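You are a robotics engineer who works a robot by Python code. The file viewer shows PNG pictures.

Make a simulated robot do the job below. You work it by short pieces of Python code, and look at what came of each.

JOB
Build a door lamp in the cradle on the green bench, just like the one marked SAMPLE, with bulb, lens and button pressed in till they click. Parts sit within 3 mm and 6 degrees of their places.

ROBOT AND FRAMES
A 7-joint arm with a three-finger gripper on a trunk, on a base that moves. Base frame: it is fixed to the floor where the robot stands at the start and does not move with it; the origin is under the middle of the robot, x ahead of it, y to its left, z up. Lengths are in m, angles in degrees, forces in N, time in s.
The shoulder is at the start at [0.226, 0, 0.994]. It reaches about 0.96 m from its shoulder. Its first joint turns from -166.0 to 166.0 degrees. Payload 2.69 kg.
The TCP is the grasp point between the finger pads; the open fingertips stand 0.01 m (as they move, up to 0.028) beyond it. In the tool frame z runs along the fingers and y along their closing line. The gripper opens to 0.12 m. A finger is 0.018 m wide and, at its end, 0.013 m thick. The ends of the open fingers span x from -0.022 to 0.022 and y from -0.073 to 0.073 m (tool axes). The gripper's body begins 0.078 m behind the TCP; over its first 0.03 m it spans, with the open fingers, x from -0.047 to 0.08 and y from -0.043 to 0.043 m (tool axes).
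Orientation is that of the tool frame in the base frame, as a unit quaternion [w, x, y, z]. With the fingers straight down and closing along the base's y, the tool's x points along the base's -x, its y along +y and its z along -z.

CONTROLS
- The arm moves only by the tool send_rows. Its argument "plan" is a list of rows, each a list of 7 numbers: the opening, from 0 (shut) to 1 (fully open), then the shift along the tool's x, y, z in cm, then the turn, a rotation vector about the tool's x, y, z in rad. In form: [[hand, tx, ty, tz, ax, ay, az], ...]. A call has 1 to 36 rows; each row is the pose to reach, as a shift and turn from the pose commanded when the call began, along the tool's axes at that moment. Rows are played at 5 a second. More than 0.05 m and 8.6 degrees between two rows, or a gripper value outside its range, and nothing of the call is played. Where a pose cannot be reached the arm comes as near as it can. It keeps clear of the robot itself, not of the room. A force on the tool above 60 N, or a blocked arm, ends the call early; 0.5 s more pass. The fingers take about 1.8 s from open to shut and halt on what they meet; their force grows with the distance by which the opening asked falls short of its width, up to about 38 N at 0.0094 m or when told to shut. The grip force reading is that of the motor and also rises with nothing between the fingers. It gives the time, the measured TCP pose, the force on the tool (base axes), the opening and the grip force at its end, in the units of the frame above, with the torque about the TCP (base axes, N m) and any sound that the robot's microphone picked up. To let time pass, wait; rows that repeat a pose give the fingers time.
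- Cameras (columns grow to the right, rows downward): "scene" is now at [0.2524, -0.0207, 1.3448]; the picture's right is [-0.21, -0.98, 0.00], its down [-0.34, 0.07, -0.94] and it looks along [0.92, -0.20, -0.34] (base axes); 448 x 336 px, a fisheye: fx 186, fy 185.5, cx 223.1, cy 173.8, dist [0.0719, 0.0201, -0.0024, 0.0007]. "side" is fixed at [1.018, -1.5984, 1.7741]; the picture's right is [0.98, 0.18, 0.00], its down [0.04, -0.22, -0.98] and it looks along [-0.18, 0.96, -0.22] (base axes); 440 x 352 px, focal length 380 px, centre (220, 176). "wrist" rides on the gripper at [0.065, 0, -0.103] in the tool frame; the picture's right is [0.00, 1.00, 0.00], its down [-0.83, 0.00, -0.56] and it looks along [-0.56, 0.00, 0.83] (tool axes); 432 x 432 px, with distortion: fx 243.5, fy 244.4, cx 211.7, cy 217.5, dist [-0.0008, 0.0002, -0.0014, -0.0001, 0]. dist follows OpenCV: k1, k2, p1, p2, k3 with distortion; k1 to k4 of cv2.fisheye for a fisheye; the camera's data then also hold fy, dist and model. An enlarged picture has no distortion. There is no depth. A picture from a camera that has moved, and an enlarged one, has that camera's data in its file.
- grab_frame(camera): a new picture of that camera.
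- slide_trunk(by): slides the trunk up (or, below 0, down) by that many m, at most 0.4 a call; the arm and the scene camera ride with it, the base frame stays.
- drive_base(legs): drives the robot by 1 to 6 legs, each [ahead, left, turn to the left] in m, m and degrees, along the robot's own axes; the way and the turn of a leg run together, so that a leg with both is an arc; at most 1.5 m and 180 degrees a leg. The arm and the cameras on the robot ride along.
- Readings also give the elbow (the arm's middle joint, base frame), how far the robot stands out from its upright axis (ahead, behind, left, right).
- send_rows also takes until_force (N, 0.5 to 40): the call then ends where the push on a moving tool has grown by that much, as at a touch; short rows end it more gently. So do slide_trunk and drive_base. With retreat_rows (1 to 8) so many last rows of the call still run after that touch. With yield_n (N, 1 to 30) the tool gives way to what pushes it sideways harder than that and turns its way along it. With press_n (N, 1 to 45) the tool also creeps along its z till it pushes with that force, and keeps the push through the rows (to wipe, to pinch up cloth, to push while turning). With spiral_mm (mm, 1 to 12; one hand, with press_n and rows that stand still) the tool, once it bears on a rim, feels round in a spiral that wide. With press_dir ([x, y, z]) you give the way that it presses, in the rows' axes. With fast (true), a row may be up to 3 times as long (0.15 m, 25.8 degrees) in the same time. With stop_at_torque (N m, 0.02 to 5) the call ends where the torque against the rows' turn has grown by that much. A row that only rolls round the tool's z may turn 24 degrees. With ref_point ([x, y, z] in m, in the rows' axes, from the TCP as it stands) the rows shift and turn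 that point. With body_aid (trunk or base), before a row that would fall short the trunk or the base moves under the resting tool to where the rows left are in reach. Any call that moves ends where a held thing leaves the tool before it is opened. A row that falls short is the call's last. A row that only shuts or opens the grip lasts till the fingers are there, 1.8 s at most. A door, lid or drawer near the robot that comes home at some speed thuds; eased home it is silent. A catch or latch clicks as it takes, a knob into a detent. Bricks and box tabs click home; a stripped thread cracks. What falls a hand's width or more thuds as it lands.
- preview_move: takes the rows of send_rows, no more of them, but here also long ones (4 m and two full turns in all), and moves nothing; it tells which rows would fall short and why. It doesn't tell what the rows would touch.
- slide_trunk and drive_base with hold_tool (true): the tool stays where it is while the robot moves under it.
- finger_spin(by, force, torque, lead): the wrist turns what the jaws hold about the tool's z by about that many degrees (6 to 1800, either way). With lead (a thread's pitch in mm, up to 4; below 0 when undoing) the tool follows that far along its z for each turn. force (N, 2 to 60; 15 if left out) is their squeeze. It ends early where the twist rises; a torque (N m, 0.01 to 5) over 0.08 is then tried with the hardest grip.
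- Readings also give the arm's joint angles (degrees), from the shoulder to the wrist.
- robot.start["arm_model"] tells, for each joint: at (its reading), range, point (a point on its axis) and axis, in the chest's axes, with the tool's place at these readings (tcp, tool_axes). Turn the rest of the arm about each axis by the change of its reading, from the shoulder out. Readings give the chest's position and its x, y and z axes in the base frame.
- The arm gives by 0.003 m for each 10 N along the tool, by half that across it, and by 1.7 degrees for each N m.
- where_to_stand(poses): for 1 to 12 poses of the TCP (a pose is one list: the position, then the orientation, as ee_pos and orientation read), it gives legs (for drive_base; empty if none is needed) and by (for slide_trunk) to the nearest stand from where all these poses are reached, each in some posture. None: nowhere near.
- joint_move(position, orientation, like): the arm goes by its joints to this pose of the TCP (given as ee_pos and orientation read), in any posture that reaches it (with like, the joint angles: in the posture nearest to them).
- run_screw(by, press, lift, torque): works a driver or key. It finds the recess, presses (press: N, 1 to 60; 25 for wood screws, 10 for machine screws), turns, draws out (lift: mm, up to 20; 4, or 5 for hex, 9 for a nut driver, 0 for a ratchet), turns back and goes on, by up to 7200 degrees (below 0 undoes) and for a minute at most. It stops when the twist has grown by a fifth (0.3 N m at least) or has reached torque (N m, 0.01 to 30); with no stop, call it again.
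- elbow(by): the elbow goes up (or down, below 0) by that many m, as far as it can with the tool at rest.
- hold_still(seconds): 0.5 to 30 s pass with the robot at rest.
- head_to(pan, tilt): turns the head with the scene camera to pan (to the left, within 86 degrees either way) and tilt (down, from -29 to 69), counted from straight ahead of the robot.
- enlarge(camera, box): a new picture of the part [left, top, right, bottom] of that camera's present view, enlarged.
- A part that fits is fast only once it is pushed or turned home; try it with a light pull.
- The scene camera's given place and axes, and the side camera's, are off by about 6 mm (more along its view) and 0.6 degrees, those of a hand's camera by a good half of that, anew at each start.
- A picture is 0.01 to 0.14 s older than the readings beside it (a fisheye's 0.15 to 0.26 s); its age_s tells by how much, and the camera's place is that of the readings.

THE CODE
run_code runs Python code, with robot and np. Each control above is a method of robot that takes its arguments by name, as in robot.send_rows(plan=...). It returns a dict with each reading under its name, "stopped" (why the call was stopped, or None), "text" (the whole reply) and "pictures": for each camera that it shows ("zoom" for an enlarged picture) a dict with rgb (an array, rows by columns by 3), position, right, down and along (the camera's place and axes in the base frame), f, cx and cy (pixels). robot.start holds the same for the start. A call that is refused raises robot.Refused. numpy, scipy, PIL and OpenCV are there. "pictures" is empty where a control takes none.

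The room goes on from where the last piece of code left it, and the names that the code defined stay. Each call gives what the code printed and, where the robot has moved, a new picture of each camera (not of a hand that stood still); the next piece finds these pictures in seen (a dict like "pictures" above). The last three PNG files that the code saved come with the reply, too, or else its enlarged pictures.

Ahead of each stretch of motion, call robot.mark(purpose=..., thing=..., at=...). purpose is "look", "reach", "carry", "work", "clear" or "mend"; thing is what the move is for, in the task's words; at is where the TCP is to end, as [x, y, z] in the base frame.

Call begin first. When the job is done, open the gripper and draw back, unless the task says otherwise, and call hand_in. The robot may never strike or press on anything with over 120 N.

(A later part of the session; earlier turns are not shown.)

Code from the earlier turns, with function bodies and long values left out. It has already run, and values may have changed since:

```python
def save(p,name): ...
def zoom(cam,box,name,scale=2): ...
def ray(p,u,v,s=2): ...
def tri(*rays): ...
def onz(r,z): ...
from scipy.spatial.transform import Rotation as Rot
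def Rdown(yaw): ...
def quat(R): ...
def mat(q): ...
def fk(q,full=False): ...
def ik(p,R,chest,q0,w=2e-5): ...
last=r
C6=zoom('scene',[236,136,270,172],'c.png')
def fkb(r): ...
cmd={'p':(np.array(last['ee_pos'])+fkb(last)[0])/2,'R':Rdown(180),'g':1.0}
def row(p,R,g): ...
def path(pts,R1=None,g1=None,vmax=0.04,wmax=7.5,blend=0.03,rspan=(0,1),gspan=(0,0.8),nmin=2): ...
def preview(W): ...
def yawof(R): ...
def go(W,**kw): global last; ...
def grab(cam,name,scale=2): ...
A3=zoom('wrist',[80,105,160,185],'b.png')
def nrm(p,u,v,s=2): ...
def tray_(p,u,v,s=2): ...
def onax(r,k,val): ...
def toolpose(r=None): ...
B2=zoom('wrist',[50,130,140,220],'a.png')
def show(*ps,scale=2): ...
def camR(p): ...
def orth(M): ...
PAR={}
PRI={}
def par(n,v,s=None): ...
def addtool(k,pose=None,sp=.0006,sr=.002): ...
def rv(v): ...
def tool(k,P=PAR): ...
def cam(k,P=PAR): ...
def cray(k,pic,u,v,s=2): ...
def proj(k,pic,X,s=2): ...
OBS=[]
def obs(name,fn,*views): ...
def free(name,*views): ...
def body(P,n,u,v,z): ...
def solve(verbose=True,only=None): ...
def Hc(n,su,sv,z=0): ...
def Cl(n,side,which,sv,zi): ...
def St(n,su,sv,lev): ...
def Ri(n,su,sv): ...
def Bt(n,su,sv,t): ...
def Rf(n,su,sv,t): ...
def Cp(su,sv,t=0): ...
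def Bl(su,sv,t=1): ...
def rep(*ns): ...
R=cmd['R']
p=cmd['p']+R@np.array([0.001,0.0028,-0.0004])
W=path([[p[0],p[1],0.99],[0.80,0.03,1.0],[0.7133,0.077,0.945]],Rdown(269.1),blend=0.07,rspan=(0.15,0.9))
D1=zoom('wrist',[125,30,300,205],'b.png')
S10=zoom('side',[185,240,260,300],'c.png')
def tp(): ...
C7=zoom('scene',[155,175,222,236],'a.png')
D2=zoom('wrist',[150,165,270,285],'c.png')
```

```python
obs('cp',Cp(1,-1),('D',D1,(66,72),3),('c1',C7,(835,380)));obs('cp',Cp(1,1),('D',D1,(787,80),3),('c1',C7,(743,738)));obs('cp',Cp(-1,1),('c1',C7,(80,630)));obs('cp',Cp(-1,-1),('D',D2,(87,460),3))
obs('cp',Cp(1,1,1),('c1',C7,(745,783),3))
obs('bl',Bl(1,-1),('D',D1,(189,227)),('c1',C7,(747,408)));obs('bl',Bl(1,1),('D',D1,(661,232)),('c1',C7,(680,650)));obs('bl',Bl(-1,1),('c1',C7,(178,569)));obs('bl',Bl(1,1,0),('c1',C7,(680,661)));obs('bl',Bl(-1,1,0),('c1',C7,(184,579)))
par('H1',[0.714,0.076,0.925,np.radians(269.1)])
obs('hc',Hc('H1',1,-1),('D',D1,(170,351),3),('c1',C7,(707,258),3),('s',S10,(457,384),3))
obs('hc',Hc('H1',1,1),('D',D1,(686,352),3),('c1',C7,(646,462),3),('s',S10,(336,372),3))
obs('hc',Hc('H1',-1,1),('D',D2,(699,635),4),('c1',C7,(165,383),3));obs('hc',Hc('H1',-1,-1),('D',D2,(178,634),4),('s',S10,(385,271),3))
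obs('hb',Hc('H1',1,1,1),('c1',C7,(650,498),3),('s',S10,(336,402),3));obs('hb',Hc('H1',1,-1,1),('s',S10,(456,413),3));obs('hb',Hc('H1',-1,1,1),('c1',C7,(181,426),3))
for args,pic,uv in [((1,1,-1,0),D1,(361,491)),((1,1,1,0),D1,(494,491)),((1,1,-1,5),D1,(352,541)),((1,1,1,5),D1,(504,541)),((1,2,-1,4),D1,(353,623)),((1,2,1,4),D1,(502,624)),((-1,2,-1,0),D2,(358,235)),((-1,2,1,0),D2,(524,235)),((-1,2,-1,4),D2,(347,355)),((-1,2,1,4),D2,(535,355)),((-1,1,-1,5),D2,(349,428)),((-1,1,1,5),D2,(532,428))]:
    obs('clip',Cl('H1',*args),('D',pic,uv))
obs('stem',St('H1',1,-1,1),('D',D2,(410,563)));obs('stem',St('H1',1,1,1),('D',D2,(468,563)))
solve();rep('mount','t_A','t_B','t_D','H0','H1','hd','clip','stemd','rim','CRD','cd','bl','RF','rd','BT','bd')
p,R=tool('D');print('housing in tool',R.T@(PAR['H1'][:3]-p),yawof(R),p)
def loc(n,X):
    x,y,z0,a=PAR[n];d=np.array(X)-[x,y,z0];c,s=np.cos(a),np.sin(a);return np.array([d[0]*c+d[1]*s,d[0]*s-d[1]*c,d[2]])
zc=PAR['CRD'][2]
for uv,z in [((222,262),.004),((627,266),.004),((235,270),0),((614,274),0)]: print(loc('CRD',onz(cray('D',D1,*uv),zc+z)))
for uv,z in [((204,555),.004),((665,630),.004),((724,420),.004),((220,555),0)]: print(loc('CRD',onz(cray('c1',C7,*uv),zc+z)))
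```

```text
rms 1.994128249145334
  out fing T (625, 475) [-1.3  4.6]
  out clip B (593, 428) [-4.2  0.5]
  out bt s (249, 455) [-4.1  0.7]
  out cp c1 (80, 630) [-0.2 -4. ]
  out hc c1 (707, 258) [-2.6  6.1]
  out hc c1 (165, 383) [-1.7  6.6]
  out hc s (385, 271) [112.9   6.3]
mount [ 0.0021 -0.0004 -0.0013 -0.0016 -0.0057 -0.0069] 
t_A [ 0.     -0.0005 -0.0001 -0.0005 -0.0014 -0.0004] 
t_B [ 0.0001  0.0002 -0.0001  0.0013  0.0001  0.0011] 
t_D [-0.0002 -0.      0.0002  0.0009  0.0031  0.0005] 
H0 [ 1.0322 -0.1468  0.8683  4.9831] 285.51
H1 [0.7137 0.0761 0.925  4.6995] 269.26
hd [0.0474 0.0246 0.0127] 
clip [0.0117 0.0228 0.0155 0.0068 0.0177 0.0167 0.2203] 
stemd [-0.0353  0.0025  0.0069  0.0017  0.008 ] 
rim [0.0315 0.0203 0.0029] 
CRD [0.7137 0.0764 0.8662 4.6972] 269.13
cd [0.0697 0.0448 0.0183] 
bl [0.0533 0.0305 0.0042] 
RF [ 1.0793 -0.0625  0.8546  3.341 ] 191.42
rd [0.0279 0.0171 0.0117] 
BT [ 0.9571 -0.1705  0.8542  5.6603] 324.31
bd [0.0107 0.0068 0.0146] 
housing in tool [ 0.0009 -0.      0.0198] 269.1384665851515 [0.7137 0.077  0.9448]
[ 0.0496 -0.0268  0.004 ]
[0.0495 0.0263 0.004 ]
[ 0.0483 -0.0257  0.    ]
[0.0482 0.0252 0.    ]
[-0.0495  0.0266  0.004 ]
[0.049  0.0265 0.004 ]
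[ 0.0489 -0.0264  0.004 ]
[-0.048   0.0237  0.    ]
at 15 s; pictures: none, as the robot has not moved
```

```python
OBS[:]=[o for o in OBS if o[4]!=(385,271)]
def descend(p1,R1=None,slow=0.006,step=0.0012,fast=0.005,lat=0.5):
    p0=cmd['p'].copy();p1=np.array(p1,float);H=p0[2]-p1[2];R1=cmd['R'] if R1 is None else R1
    d=[];x=H
    while x>1e-6:
        d.append(x); x-= step if H-x<slow else min(fast,step+0.6*(H-x-slow)+0.0006)
    d=d[::-1];v=Rot.from_matrix(cmd['R'].T@R1).as_rotvec();W=[]
    for x in d:
        f=min(1,x/(H*lat));W.append((np.r_[p0[:2]+(p1-p0)[:2]*f,p0[2]-x],cmd['R']@rv(v*f),cmd['g']))
    return W
robot.mark(purpose='carry',thing='door lamp housing',at=[0.7133,0.0773,0.899])
r=go(descend([0.7133,0.0773,0.897],Rdown(269.0),slow=0.007),until_force=4)
E0=zoom('wrist',[110,50,320,260],'a.png')
C9=zoom('scene',[155,175,222,236],'b.png')
```

```text
time: 17.7 | ee_pos: [0.7143, 0.0779, 0.9056] | orientation: [-0.001, -0.7, 0.714, 0.0] | ft_force: [0.6, -2.5, -0.7] | ft_torque: [-0.11, 0.02, -0.07] | gripper_width: 0.0499 | grip_force: 19.9 | joint angles: [-96.4, 101.1, 68.5, 131.8, 67.0, 98.0, 51.9]
  ['elbow: [0.4181, 0.2756, 1.0776]', "joints allow a turn about the tool's z of: [120.0, -60.0]", 'chest position: [0.3252, -0.0758, 0.9934]', "stopped in row 12: the force on the tool changed by as much as was asked; the commanded pose now lies on the row's line, as far along as the tool got"] stopped: stopped in row 12: the force on the tool changed by as much as was asked; the commanded pose now lies on the row's line, as far along as the tool got
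  cmd [0.7133 0.0773 0.897 ] 269.0 fk [0.7138 0.077  0.9038] 268.93 [-0.002  -0.0035 -1.    ] meas yaw 268.87 [-0.0014 -0.0014 -1.    ]
a.png 2.06 times; it has an f, cx and cy of its own {'position': array([0.7138, 0.0133, 1.0096]), 'right': array([-0.9999,  0.0127,  0.0003]), 'down': array([0.0107, 0.8336, 0.5522]), 'along': array([ 0.0068,  0.5522, -0.8337]), 'f': 500.7, 'cx': 209.1, 'cy': 343.4, 'age_s': 0.03} (432, 432, 3)
b.png 6.25 times; it has an f, cx and cy of its own {'position': array([ 0.4399, -0.0613,  1.3045]), 'right': array([ 0.1719, -0.9851, -0.0002]), 'down': array([-0.6965, -0.1214, -0.7072]), 'along': array([ 0.6966,  0.1217, -0.707 ]), 'f': 1162.5, 'cx': 454.4, 'cy': 12.0, 'age_s': 0.187} (448, 448, 3)
at 18 s; pictures: scene, wrist, side, a.png, b.png
```

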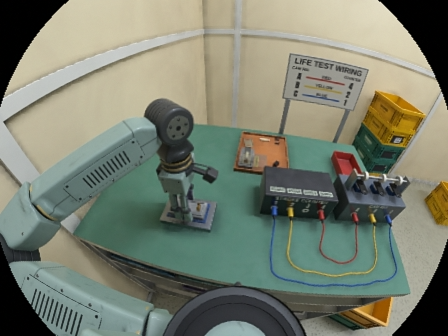

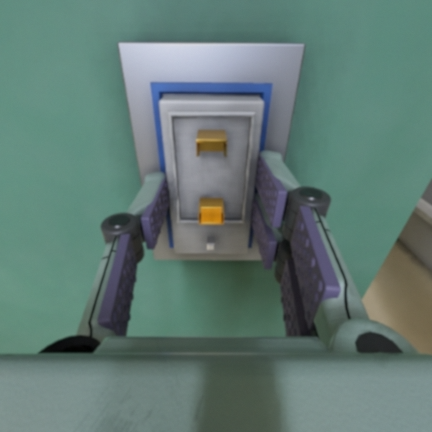

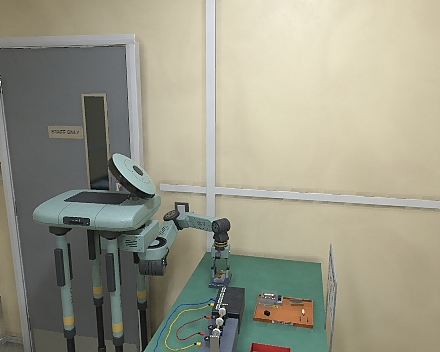

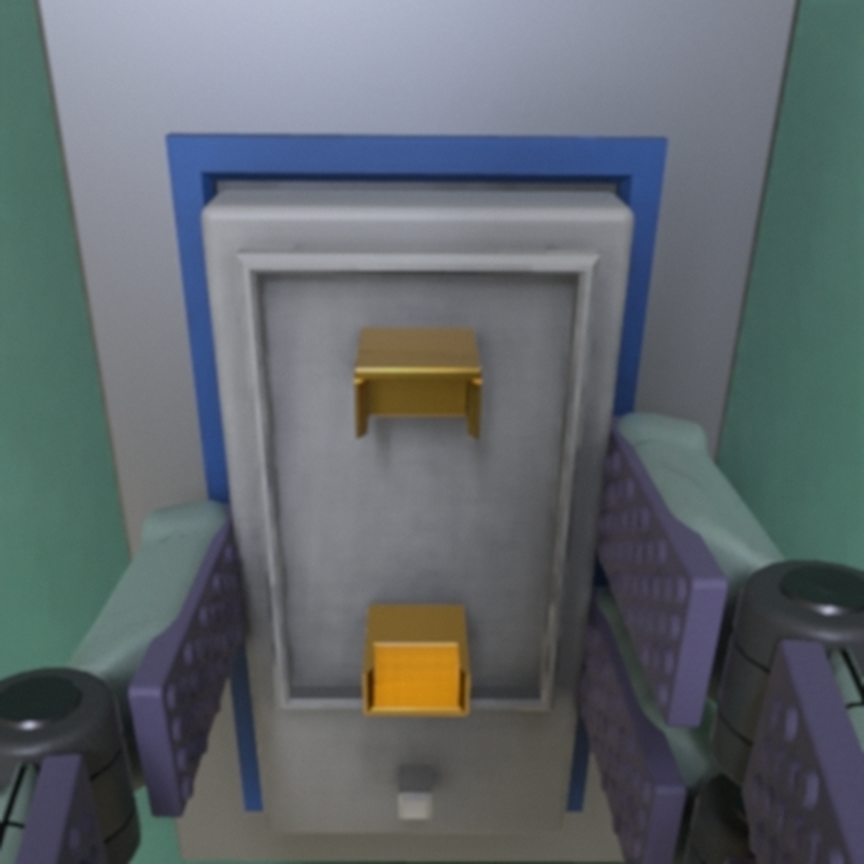

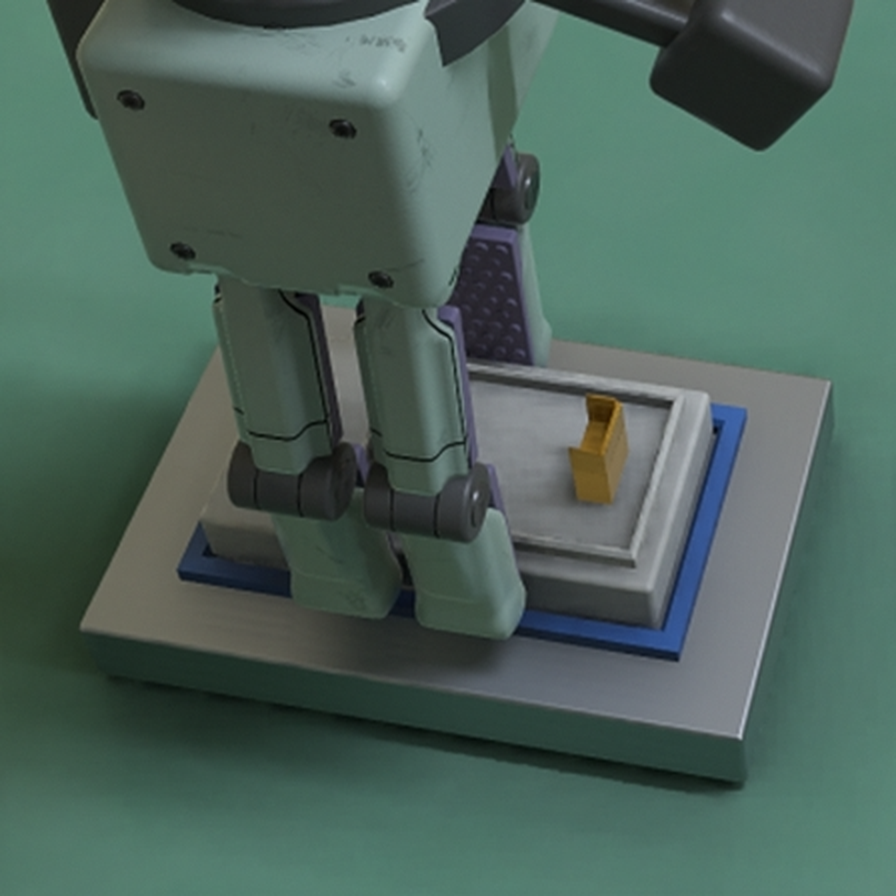

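```python
addtool('E',tp())
obs('bl',Bl(1,-1),('E',E0,(166,133)));obs('bl',Bl(1,1),('E',E0,(667,139)));obs('bl',Bl(-1,-1),('E',E0,(246,810)));obs('bl',Bl(-1,1),('E',E0,(583,812)))
obs('cp',Cp(-1,-1),('E',E0,(181,858),3))
par('H2',[0.714,0.076,0.885,np.radians(269.1)])
obs('hc',Hc('H2',1,-1),('E',E0,(200,210),3),('c1',C9,(711,392),4));obs('hc',Hc('H2',1,1),('E',E0,(636,211),3),('c1',C9,(652,591),4));obs('hc',Hc('H2',-1,1),('c1',C9,(199,519),4),('E',E0,(563,834),4))
for args,uv in [((1,1,-1,0),(362,328)),((1,1,1,0),(474,328)),((1,1,-1,5),(355,370)),((1,1,1,5),(482,370)),((1,2,-1,4),(356,437)),((1,2,1,4),(480,438)),((-1,2,-1,0),(369,605)),((-1,2,1,0),(464,605)),((-1,1,-1,5),(364,716)),((-1,1,1,5),(469,716))]:
    obs('clip',Cl('H2',*args),('E',E0,uv))
S11=zoom('side',[200,258,245,294],'a.png')
solve();rep('mount','t_D','t_E','H1','H2','hd','CRD','cd','bl')
C10=zoom('scene',[185,195,222,232],'b.png')
```

```text
a.png 9.78 times; it has an f, cx and cy of its own {'position': array([ 1.018 , -1.5984,  1.7741]), 'right': array([0.9832, 0.1824, 0.    ]), 'down': array([ 0.0401, -0.2161, -0.9755]), 'along': array([-0.1779,  0.9592, -0.2198]), 'f': 3711.7, 'cx': 195.6, 'cy': -801.8, 'age_s': 0.031} (352, 440, 3)
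rms 0.6025768857220807
  out fing T (625, 475) [-1.3  4.6]
  out clip B (593, 428) [-4.1  0.6]
  out bt s (249, 455) [-4.1  0.8]
  out hc c1 (707, 258) [-2.6  6.9]
  out hc c1 (165, 383) [-2.1  8.3]
mount [ 0.0021 -0.0004 -0.0013 -0.0018 -0.0057 -0.0069] 
t_D [ 0.0001 -0.0001  0.0005  0.001   0.0039 -0.0002] 
t_E [-0.0003  0.0001 -0.0006 -0.0003 -0.0004  0.0011] 
H1 [0.714  0.076  0.9252 4.6986] 269.21
H2 [0.7136 0.0767 0.8837 4.6965] 269.09
hd [0.0474 0.0246 0.0126] 
CRD [0.7139 0.0763 0.8669 4.6961] 269.07
cd [0.0697 0.0448 0.0183] 
bl [0.0534 0.0304 0.0043] 
b.png 8.98 times; it has an f, cx and cy of its own {'position': array([ 0.4399, -0.0613,  1.3045]), 'right': array([ 0.1719, -0.9851, -0.0002]), 'down': array([-0.6965, -0.1214, -0.7072]), 'along': array([ 0.6966,  0.1217, -0.707 ]), 'f': 1671.2, 'cx': 406.2, 'cy': -144.1, 'age_s': 0.187} (448, 448, 3)
at 18 s; pictures: a.png, b.png
```

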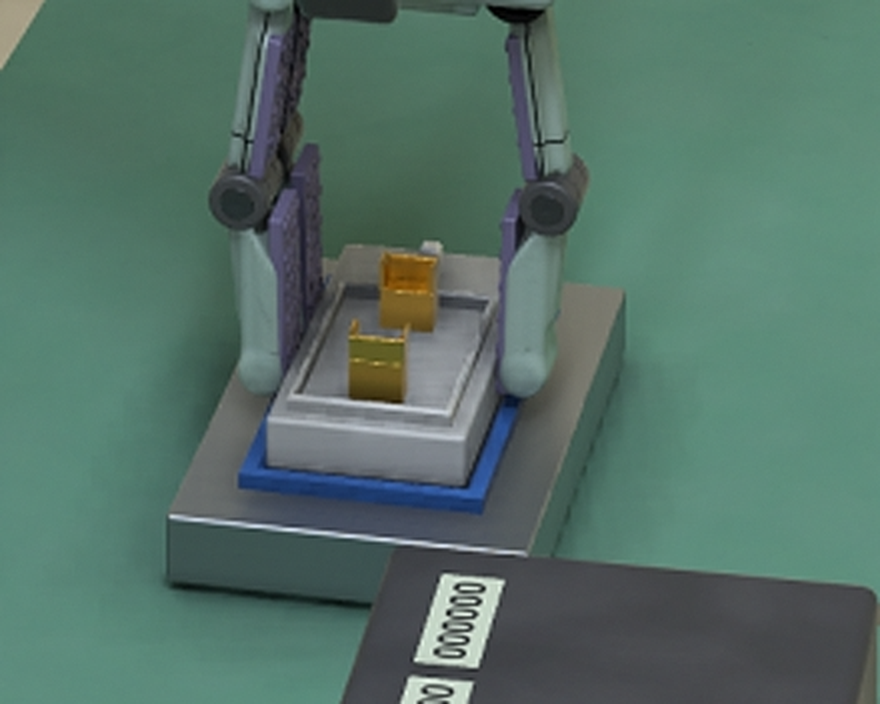

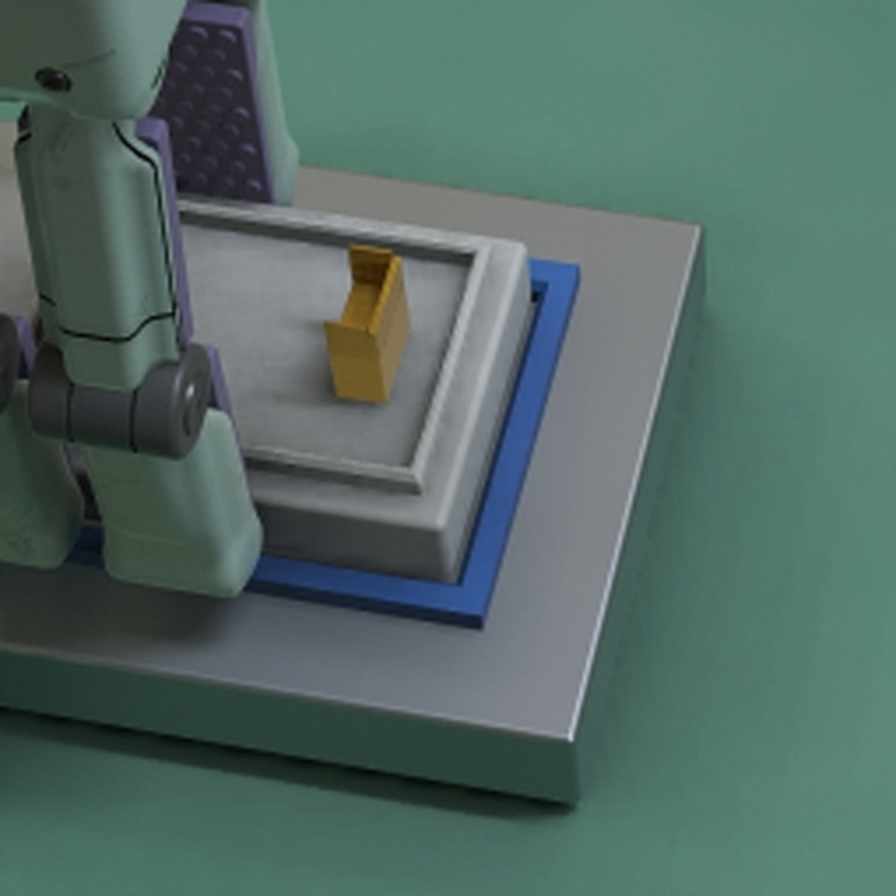

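```python
def resync(): cmd['p'][2]=tp()[0][2]
resync();print(cmd['p'])
r=go(descend([0.7134,0.0767,0.8985],slow=0.007,step=0.001,lat=0.2),until_force=5)
E1=zoom('wrist',[110,50,320,260],'a.png')
C11=zoom('scene',[185,195,222,232],'b.png')
```

```text
[0.7133 0.0773 0.9047]
time: 19.4 | ee_pos: [0.7142, 0.0769, 0.9029] | orientation: [0.0, -0.701, 0.713, 0.001] | ft_force: [0.2, -0.7, -0.5] | ft_torque: [-0.04, 0.02, -0.04] | gripper_width: 0.0499 | grip_force: 19.8 | joint angles: [-96.4, 101.1, 68.8, 132.1, 67.4, 97.8, 51.6]
  ['elbow: [0.4182, 0.2763, 1.0792]', "joints allow a turn about the tool's z of: [120.0, -60.0]", 'chest position: [0.3251, -0.0757, 0.9934]', "stopped in row 6: the force on the tool changed by as much as was asked; the commanded pose now lies on the row's line, as far along as the tool got"] stopped: stopped in row 6: the force on the tool changed by as much as was asked; the commanded pose now lies on the row's line, as far along as the tool got
  cmd [0.7134 0.0767 0.8985] 269.0 fk [0.7136 0.077  0.9015] 269.07 [-0.0012  0.0009 -1.    ] meas yaw 269.03 [-0.0014  0.0014 -1.    ]
a.png 2.06 times; it has an f, cx and cy of its own {'position': array([0.7143, 0.0127, 1.0065]), 'right': array([-0.9999,  0.0119,  0.0005]), 'down': array([0.0102, 0.8306, 0.5568]), 'along': array([ 0.0062,  0.5568, -0.8307]), 'f': 500.7, 'cx': 209.1, 'cy': 343.4, 'age_s': 0.017} (432, 432, 3)
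b.png 8.98 times; it has an f, cx and cy of its own {'position': array([ 0.4398, -0.0612,  1.3045]), 'right': array([ 0.1721, -0.9851, -0.0001]), 'down': array([-0.6965, -0.1216, -0.7072]), 'along': array([ 0.6967,  0.1218, -0.707 ]), 'f': 1671.2, 'cx': 406.2, 'cy': -144.1, 'age_s': 0.208} (448, 448, 3)
at 19 s; pictures: scene, wrist, side, a.png, b.png
```

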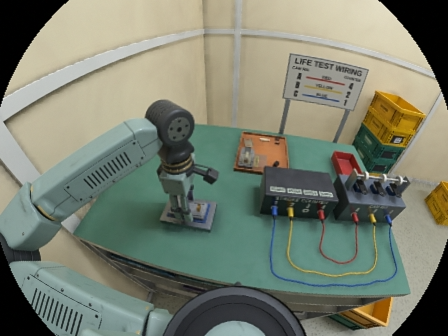

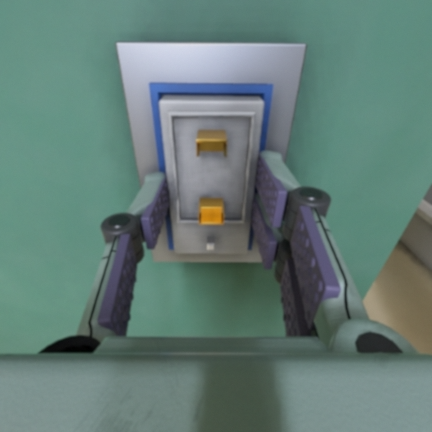

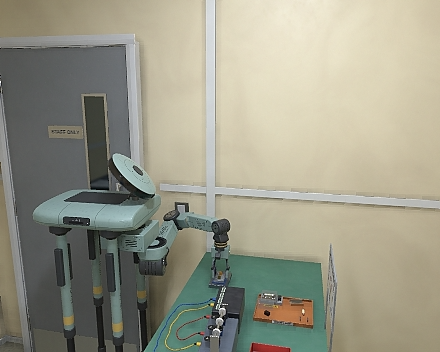

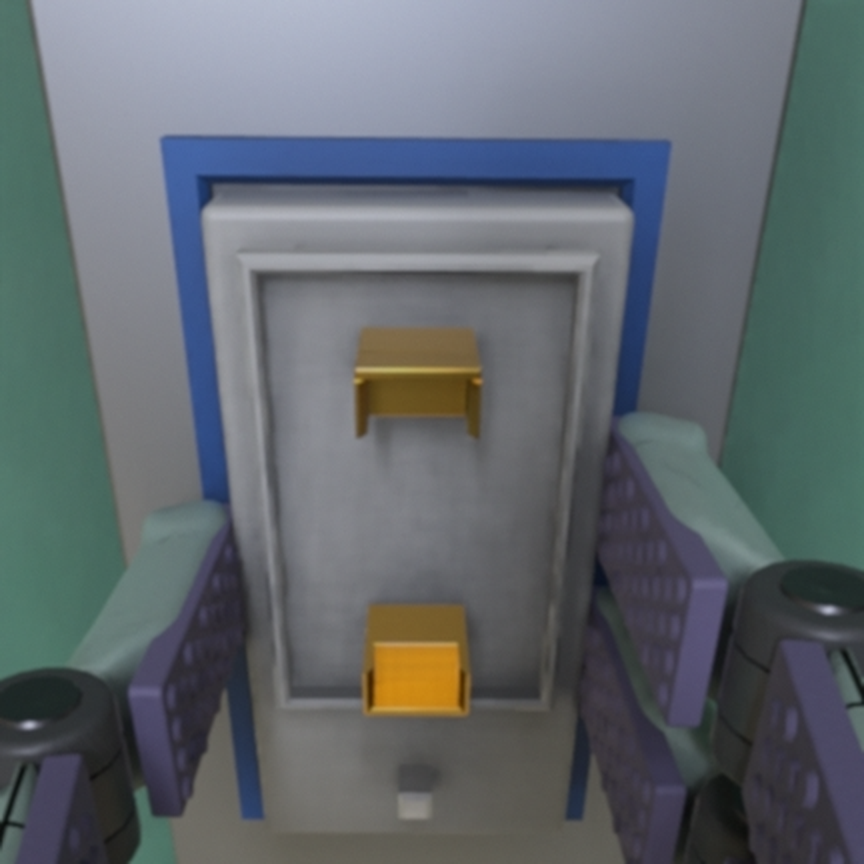

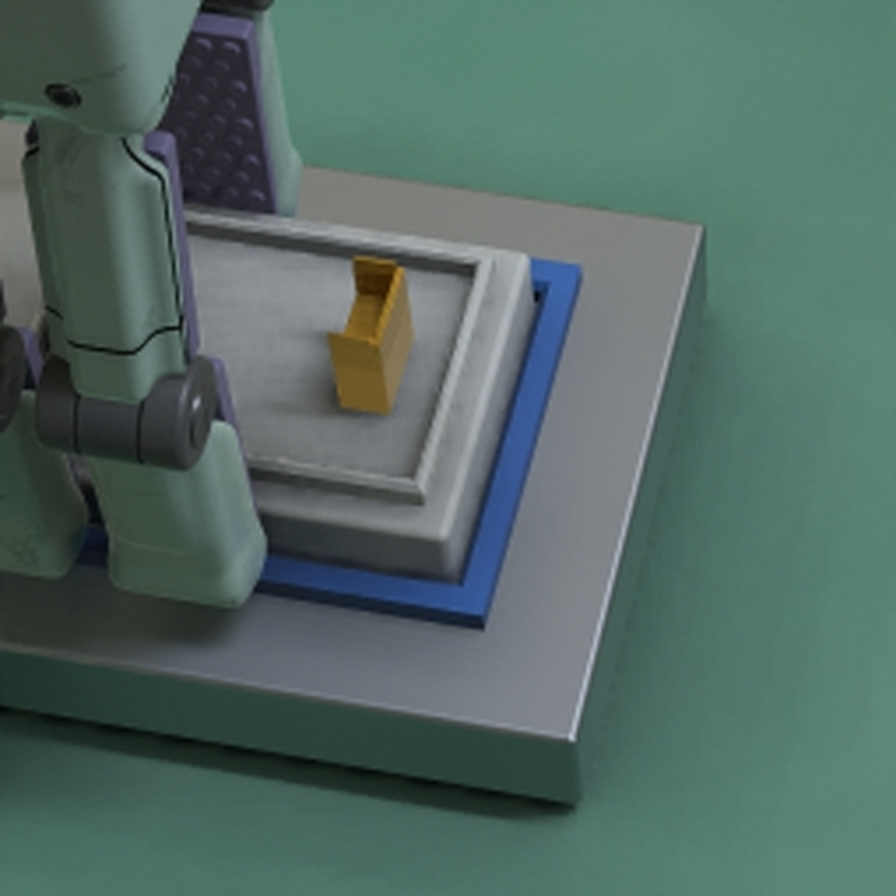

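```python
resync()
addtool('E1',tp())
obs('bl',Bl(1,-1),('E1',E1,(161,136)));obs('bl',Bl(1,1),('E1',E1,(671,142)));obs('bl',Bl(-1,-1),('E1',E1,(242,818)));obs('bl',Bl(-1,1),('E1',E1,(583,820)))
par('H3',[0.714,0.076,0.881,np.radians(269.1)])
for args,uv in [((1,1,-1,0),(362,328)),((1,1,1,0),(474,328)),((1,1,-1,5),(355,370)),((1,1,1,5),(482,370)),((1,2,-1,4),(356,437)),((1,2,1,4),(480,438)),((-1,2,-1,0),(369,605)),((-1,2,1,0),(464,605)),((-1,1,-1,5),(364,716)),((-1,1,1,5),(469,716))]:
    obs('clip',Cl('H3',*args),('E1',E1,uv))
obs('hc',Hc('H3',1,-1),('E1',E1,(200,210),3));obs('hc',Hc('H3',1,1),('E1',E1,(636,211),3))
solve(only=['t_E1','H3'],verbose=False);rep('H3','CRD','t_E1')
b1=tri(cray('A',A3,422,215.5),cray('B',B2,351.5,268),cray('c1',C6,719,202));b2=tri(cray('A',A3,400,533.5),cray('B',B2,347.5,640),cray('c1',C6,601,191));print(b1,b2)
for uv in [(304,190),(368,190),(373,214),(309,215),(323,290),(391,289),(397,315),(329,316)]: print(loc('RF',onz(cray('c1',C6,*uv),0.8556)))
for n in ('tr_pp','tr_mp'): print(loc('RF',PAR[n]))
print('bulb in refl',loc('RF',b2[0]+(b2[0]-b1[0])*0.3))
g=body(PAR,'RF',0,-0.0165,0);print(g)
p=cmd['p'].copy()
def release(gw,n=3): return [(cmd['p'].copy(),cmd['R'],cmd['g']+(gw/0.12-cmd['g'])*min(1,(i+1)/(n-1))) for i in range(n)]
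def chain(W,fn):
    old=dict(cmd);cmd.update(p=np.array(W[-1][0]),R=W[-1][1],g=W[-1][2])
    try: W2=fn()
    finally: cmd.update(old)
    return W+W2
W=chain(release(0.062),lambda:path([[p[0],p[1],0.995],[g[0]-0.03,g[1]+0.01,1.0],[g[0],g[1],0.93]],Rdown(371.4),0.014/0.12,blend=0.06,rspan=(0.1,0.85),gspan=(0.2,0.8)))
print(len(W));preview(W)
```

```text
rms 0.5883102163843933
H3 [0.7135 0.0764 0.8818 4.6984] 269.2
CRD [0.7139 0.0763 0.8669 4.6961] 269.07
t_E1 [-0.0003  0.0002 -0.0004 -0.0006  0.0001  0.0007] 
(array([ 1.1057, -0.1437,  0.8618]), [0.0004, 0.0001, 0.0004]) (array([ 1.1063, -0.1175,  0.8611]), [0.0003, 0.0001, 0.0001])
[-0.0259  0.0068  0.0009]
[-0.0255 -0.008   0.0009]
[-0.0158 -0.0078  0.0009]
[-0.0158  0.0069  0.0009]
[0.0134 0.0076 0.0009]
[ 0.0134 -0.0076  0.0009]
[ 0.0232 -0.0075  0.0009]
[0.0232 0.0075 0.0009]
[-0.0747  0.0145  0.0096]
[0.1585 0.0712 0.0085]
bulb in refl [-0.0174 -0.0516  0.0062]
[ 1.0825 -0.0787  0.8547]
28
every row is in reach
at 19 s; pictures: scene, wrist, side
```

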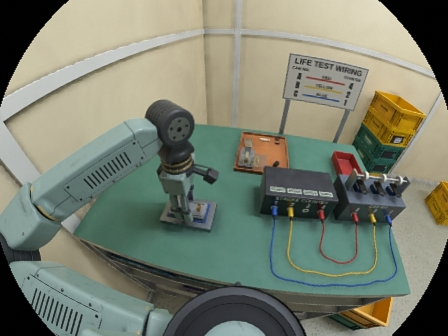

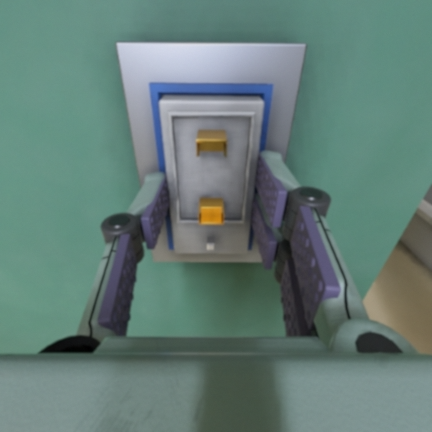

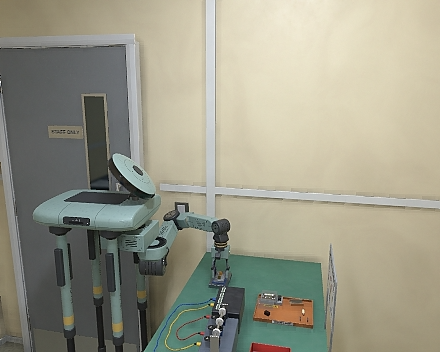

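```python
robot.mark(purpose='clear',thing='door lamp housing',at=list(map(float,p)))
r=go(release(0.062))
robot.mark(purpose='reach',thing='reflector',at=[float(g[0]),float(g[1]),0.93])
r=go(path([[p[0],p[1],0.995],[g[0]-0.03,g[1]+0.01,1.0],[g[0],g[1],0.93]],Rdown(371.4),0.014/0.12,blend=0.06,rspan=(0.1,0.85),gspan=(0.2,0.8)))
addtool('F',tp())
F3=zoom('wrist',[130,90,280,240],'a.png')
C12=zoom('scene',[165,185,222,236],'b.png')
S12=zoom('side',[270,270,330,322],'c.png')
```

```text
time: 20.4 | ee_pos: [0.7142, 0.0769, 0.9029] | orientation: [0.0, -0.7, 0.714, 0.001] | ft_force: [0.8, -0.2, 0.2] | mean force: [0.45, -0.24, 0.05] | ft_torque: [0.04, -0.01, -0.02] | gripper_width: 0.0624 | grip_force: 0.1 | joint angles: [-96.4, 101.1, 68.8, 132.1, 67.4, 97.8, 51.6]
  ['mean force: [0.45, -0.24, 0.05]', 'elbow: [0.4182, 0.2763, 1.0792]', "joints allow a turn about the tool's z of: [120.0, -60.0]", 'chest position: [0.3251, -0.0757, 0.9934]'] stopped: None
  cmd [0.7134 0.0767 0.9023] 269.0 fk [0.7136 0.077  0.9015] 269.07 [-0.0012  0.0009 -1.    ] meas yaw 268.87 [-0.0014  0.0014 -1.    ]
time: 25.9 | ee_pos: [1.083, -0.0784, 0.9299] | orientation: [0.001, 0.995, 0.1, -0.001] | ft_force: [0.5, -0.6, -0.3] | ft_torque: [-0.03, 0.0, -0.03] | gripper_width: 0.014 | grip_force: 0.1 | joint angles: [-26.4, 109.0, 95.7, 51.5, 71.4, 97.4, -36.9]
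  ['elbow: [0.7466, 0.0444, 1.109]', "joints allow a turn about the tool's z of: [210.0, -140.0]", 'chest position: [0.3251, -0.0757, 0.9928]'] stopped: None
  cmd [ 1.0825 -0.0787  0.93  ] 11.4 fk [ 1.0821 -0.0778  0.9288] 11.53 [-0.001 -0.003 -1.   ] meas yaw 11.48 [-0.0018 -0.0022 -1.    ]
a.png 2.88 times; it has an f, cx and cy of its own {'position': array([ 1.1457, -0.0644,  1.0333]), 'right': array([ 0.2036, -0.9791,  0.003 ]), 'down': array([-0.8126, -0.1673,  0.5582]), 'along': array([-0.546 , -0.116 , -0.8297]), 'f': 700.9, 'cx': 235.1, 'cy': 366.1, 'age_s': 0.015} (432, 432, 3)
b.png 7.42 times; it has an f, cx and cy of its own {'position': array([ 0.4398, -0.0611,  1.3039]), 'right': array([ 0.172 , -0.9851,  0.    ]), 'down': array([-0.6964, -0.1216, -0.7072]), 'along': array([ 0.6967,  0.1216, -0.707 ]), 'f': 1379.2, 'cx': 455.7, 'cy': -62.4, 'age_s': 0.205} (448, 448, 3)
c.png 6.77 times; it has an f, cx and cy of its own {'position': array([ 1.018 , -1.5984,  1.7741]), 'right': array([0.9832, 0.1824, 0.    ]), 'down': array([ 0.0401, -0.2161, -0.9755]), 'along': array([-0.1779,  0.9592, -0.2198]), 'f': 2569.6, 'cx': -321.5, 'cy': -636.3, 'age_s': 0.016} (352, 440, 3)
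at 26 s; pictures: scene, wrist, side, a.png, b.png, c.png
```

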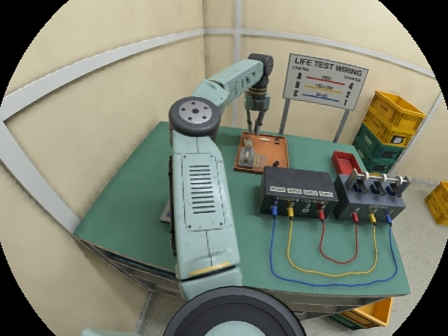

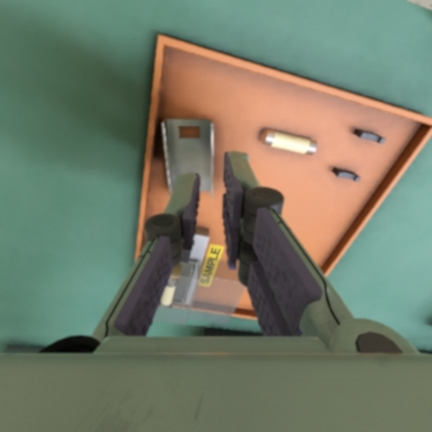

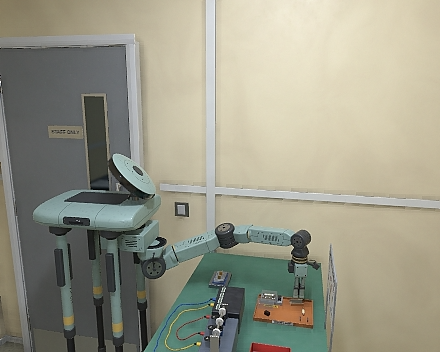

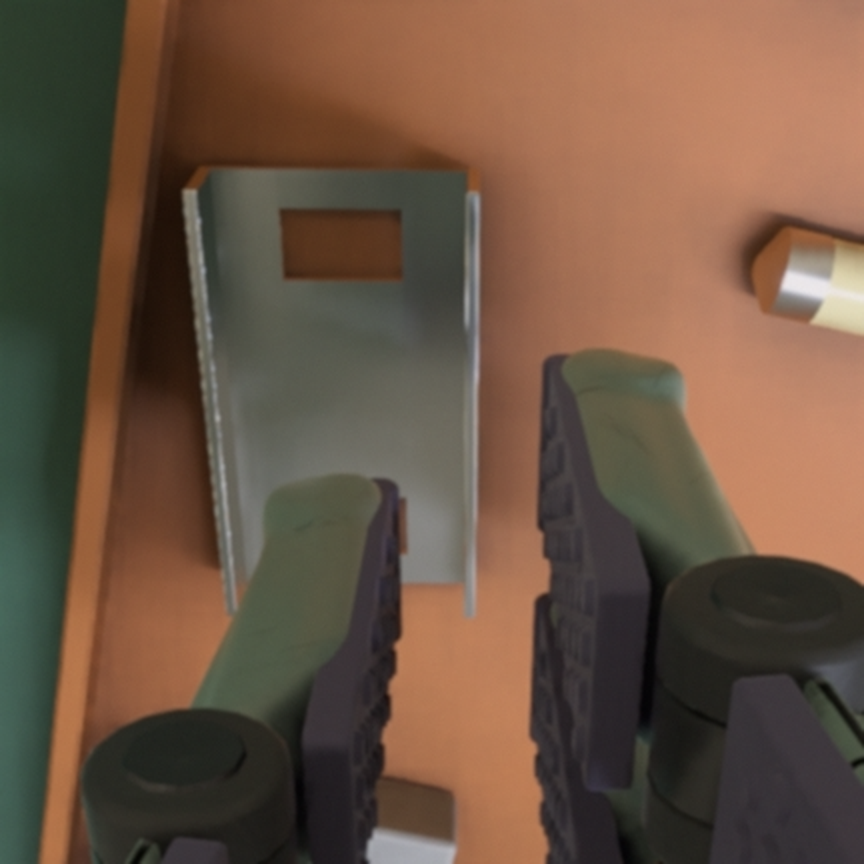

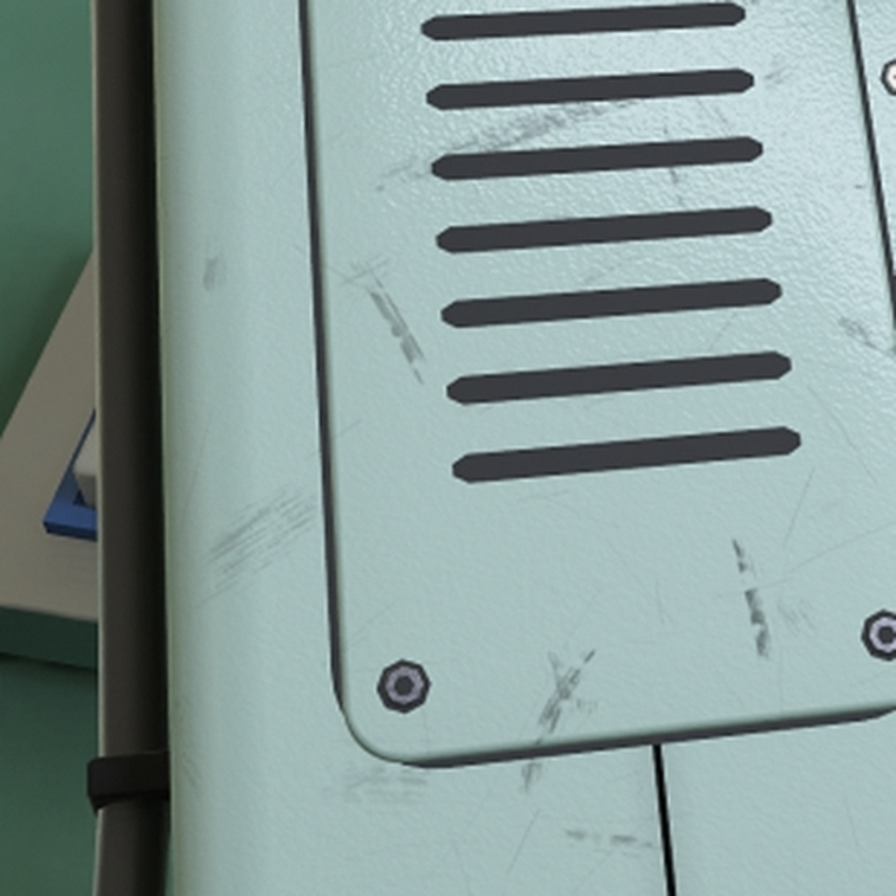

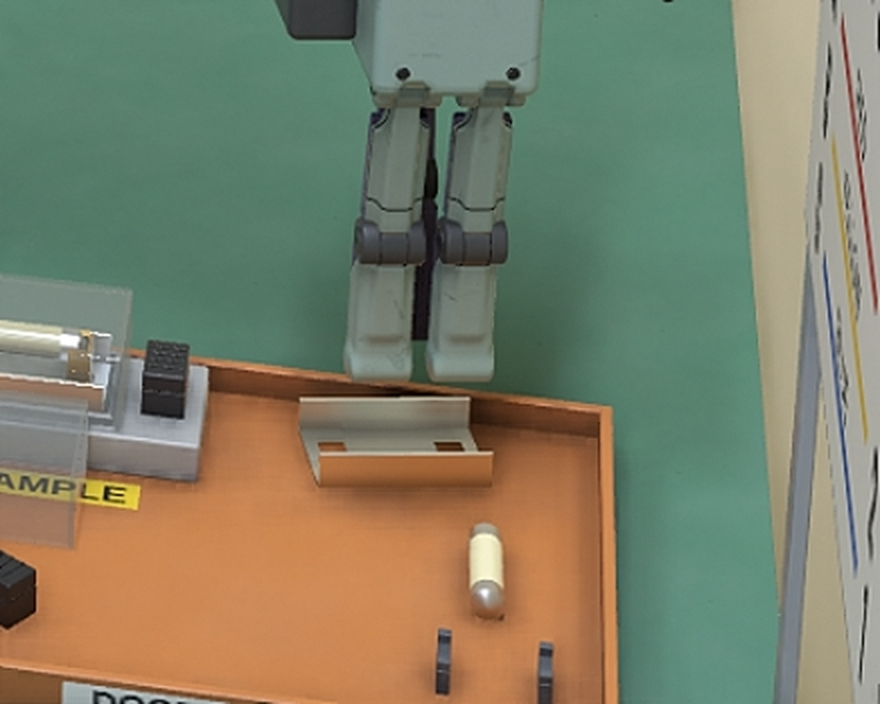

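```python
F4=zoom('wrist',[150,230,270,330],'a.png')
F5=zoom('wrist',[250,105,330,185],'b.png')
F6=zoom('wrist',[120,15,200,95],'c.png')
obs('rf',Rf('RF',-1,1,1),('F',F3,(182,189)));obs('rf',Rf('RF',-1,-1,1),('F',F3,(480,192)));obs('rf',Rf('RF',1,-1,1),('F',F3,(476,617)));obs('rf',Rf('RF',1,1,1),('F',F3,(226,614)))
par('hole',[.0195,.005,.0075,.001]);PRI['hole']=(PAR['hole'].copy(),np.array([.003,.003,.003,.0003]))
def Ho(n,side,su,sv): return lambda P:body(P,n,side*P['hole'][0]+su*P['hole'][1],sv*P['hole'][2],P['hole'][3])
for a,uv in [((-1,-1,1),(278,208)),((-1,-1,-1),(402,209)),((-1,1,-1),(404,281)),((-1,1,1),(284,280)),((1,-1,-1),(407,498)),((1,1,-1),(408,554))]: obs('hole',Ho('RF',*a),('F',F3,uv))
par('tip14',[0.027],0.003)
for i,(uv,x,y) in enumerate([((399,480),.009,-.007),((401,639),-.009,-.007),((544,355),.022,.007),((538,528),.004,.007),((535,596),-.004,.007),((530,737),-.022,.007)]):
    sg=1 if i%2==0 else -1
    obs('fing',lambda P,x=x,y=y,sg=sg:np.array([x+sg*P['fx'][0],y+np.sign(y)*P['padw'][0],P['tip14'][0]]),('T',F3,uv,3))
solve();rep('mount','tipz','tip14','t_A','t_B','t_F','RF','rd','hole','H3','CRD','clip','hd')
p,R=tool('F');print(p,yawof(R),R[:,2],'wall mid in tool',R.T@(body(PAR,'RF',0,-PAR['rd'][1]+.0007,0.008)-p))
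```

```text
a.png 3.59 times; it has an f, cx and cy of its own {'position': array([ 1.1457, -0.0644,  1.0333]), 'right': array([ 0.2036, -0.9791,  0.003 ]), 'down': array([-0.8126, -0.1673,  0.5582]), 'along': array([-0.546 , -0.116 , -0.8297]), 'f': 874.8, 'cx': 221.9, 'cy': -8.4, 'age_s': 0.015} (432, 432, 3)
b.png 5.40 times; it has an f, cx and cy of its own {'position': array([ 1.1457, -0.0644,  1.0333]), 'right': array([ 0.2036, -0.9791,  0.003 ]), 'down': array([-0.8126, -0.1673,  0.5582]), 'along': array([-0.546 , -0.116 , -0.8297]), 'f': 1314.8, 'cx': -206.8, 'cy': 605.2, 'age_s': 0.015} (432, 432, 3)
c.png 5.41 times; it has an f, cx and cy of its own {'position': array([ 1.1457, -0.0644,  1.0333]), 'right': array([ 0.2036, -0.9791,  0.003 ]), 'down': array([-0.8126, -0.1673,  0.5582]), 'along': array([-0.546 , -0.116 , -0.8297]), 'f': 1316.2, 'cx': 494.8, 'cy': 1088.8, 'age_s': 0.015} (432, 432, 3)
rms 0.5767956923029078
  out fing T (625, 475) [-1.3  4.6]
  out clip B (593, 428) [-4.1  0.7]
  out bt s (249, 455) [-4.1  0.8]
  out hc c1 (707, 258) [-2.7  6.9]
  out hc c1 (165, 383) [-2.1  8.6]
mount [ 0.0021 -0.0004 -0.0013 -0.0017 -0.0053 -0.007 ] 
tipz [0.0245] 
tip14 [0.0265] 
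t_A [ 0.0001 -0.0005  0.     -0.0004 -0.0012 -0.0007] 
t_B [ 0.0002  0.0001 -0.0001  0.0012  0.0001  0.0008] 
t_F [-0.0003  0.      0.0002  0.0003  0.0001  0.0001] 
RF [ 1.0794 -0.0625  0.8547  3.3405] 191.4
rd [0.0279 0.0171 0.0116] 
hole [0.0191 0.0044 0.0076 0.0012] 0.07
H3 [0.7136 0.0764 0.8819 4.6983] 269.19
CRD [0.714  0.0763 0.8669 4.6957] 269.04
clip [   0.0117    0.0228    0.0155    0.0068    0.0178    0.0168 -110.3762] 
hd [0.0474 0.0247 0.0126] 
[ 1.0821 -0.078   0.9296] 11.509976171255785 [-0.0015 -0.0023 -1.    ] wall mid in tool [0.0005 0.0005 0.067 ]
at 26 s; pictures: a.png, b.png, c.png
```

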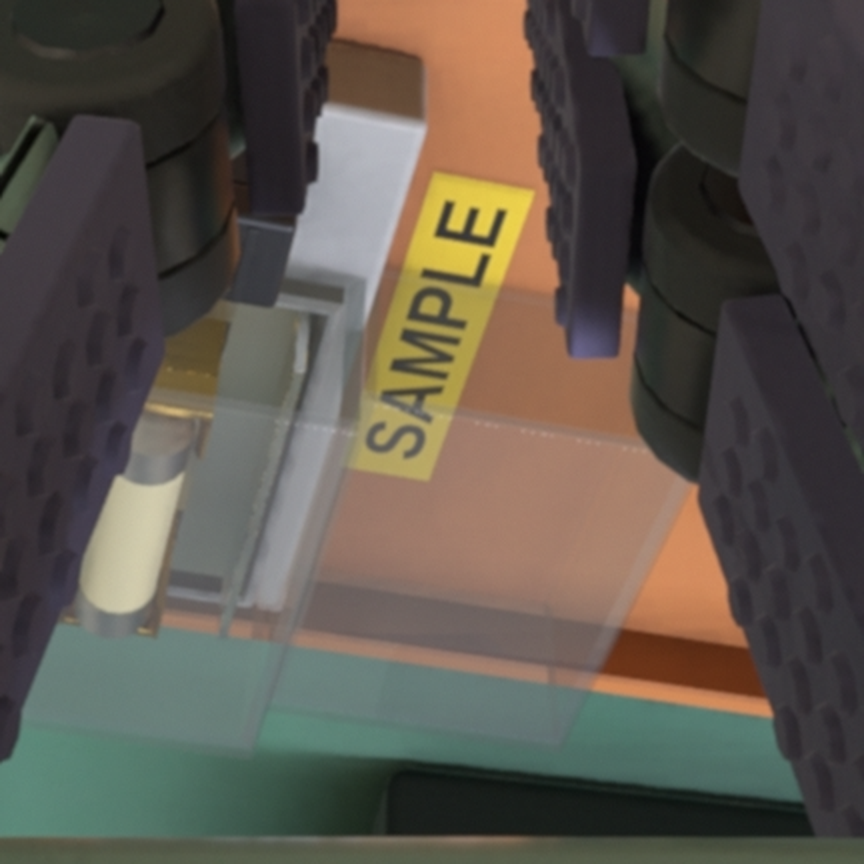

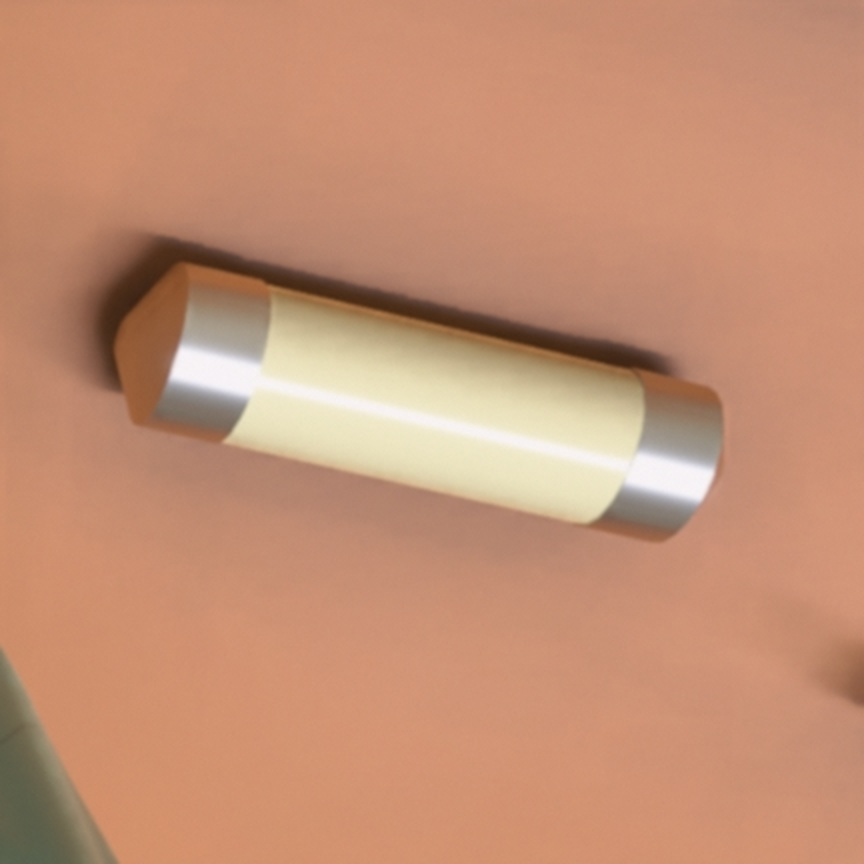

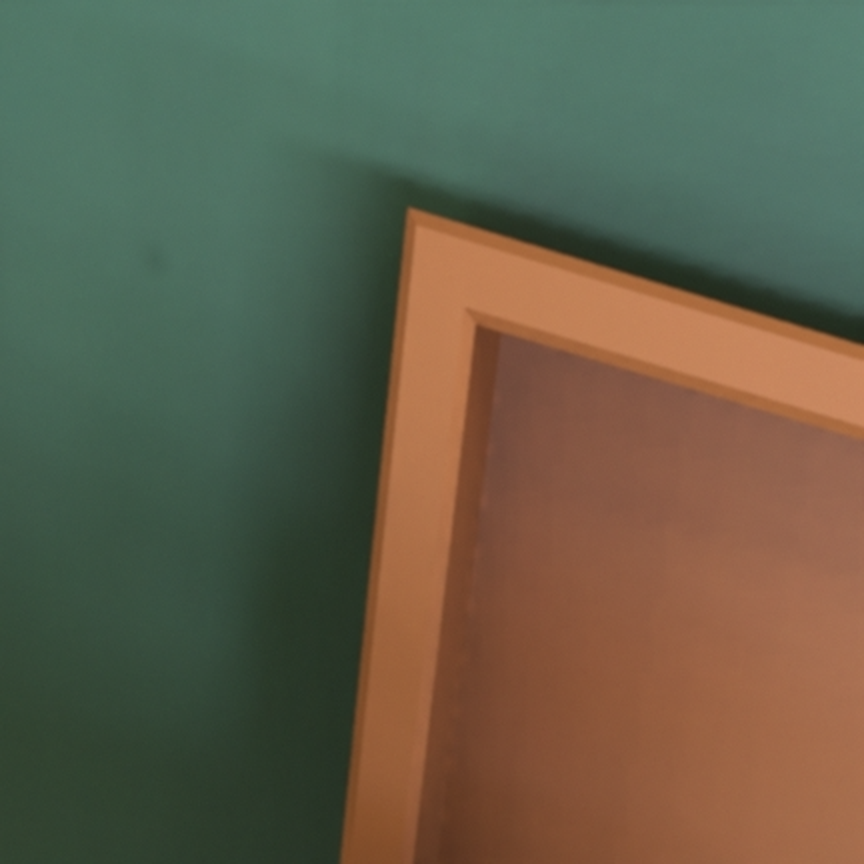

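```python
PAR['clip']=PAR['clip'][:6]
g=np.array([1.0828,-0.079,0.885])
robot.mark(purpose='reach',thing='reflector',at=list(map(float,g)))
W=path([g],vmax=0.014)
W+=[(g,cmd['R'],0.014/0.12),(g,cmd['R'],0.0),(g,cmd['R'],0.0)]
r=go(W)
addtool('G',tp())
G2=zoom('wrist',[130,110,270,250],'a.png')
C13=zoom('scene',[236,126,270,160],'b.png')
```

```text
time: 28.2 | ee_pos: [1.0834, -0.0779, 0.8854] | orientation: [0.001, 0.995, 0.1, -0.001] | ft_force: [0.5, 0.2, -0.3] | mean force: [-0.17, -0.3, -0.14] | ft_torque: [-0.01, -0.01, 0.02] | gripper_width: 0.0017 | grip_force: 33.4 | joint angles: [-28.0, 106.0, 96.9, 55.8, 72.8, 93.4, -38.8]
  ['mean force: [-0.17, -0.3, -0.14]', 'elbow: [0.745, 0.0587, 1.089]', "joints allow a turn about the tool's z of: [210.0, -140.0]", 'chest position: [0.3251, -0.0757, 0.9928]'] stopped: None
  cmd [ 1.0828 -0.079   0.885 ] 11.4 fk [ 1.0821 -0.0788  0.8842] 11.45 [-0.001  -0.0021 -1.    ] meas yaw 11.48 [-0.0018 -0.0022 -1.    ]
a.png 3.08 times; it has an f, cx and cy of its own {'position': array([ 1.1459, -0.065 ,  0.9884]), 'right': array([ 0.2036, -0.979 ,  0.002 ]), 'down': array([-0.8139, -0.1681,  0.5561]), 'along': array([-0.5441, -0.1149, -0.8311]), 'f': 750.9, 'cx': 251.9, 'cy': 330.8, 'age_s': 0.037} (432, 432, 3)
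b.png 8.98 times; it has an f, cx and cy of its own {'position': array([ 0.4399, -0.0611,  1.3039]), 'right': array([ 0.172 , -0.9851,  0.    ]), 'down': array([-0.6965, -0.1216, -0.7072]), 'along': array([ 0.6967,  0.1216, -0.707 ]), 'f': 1671.2, 'cx': -52.3, 'cy': 509.0, 'age_s': 0.194} (448, 448, 3)
at 28 s; pictures: scene, wrist, side, a.png, b.png
```

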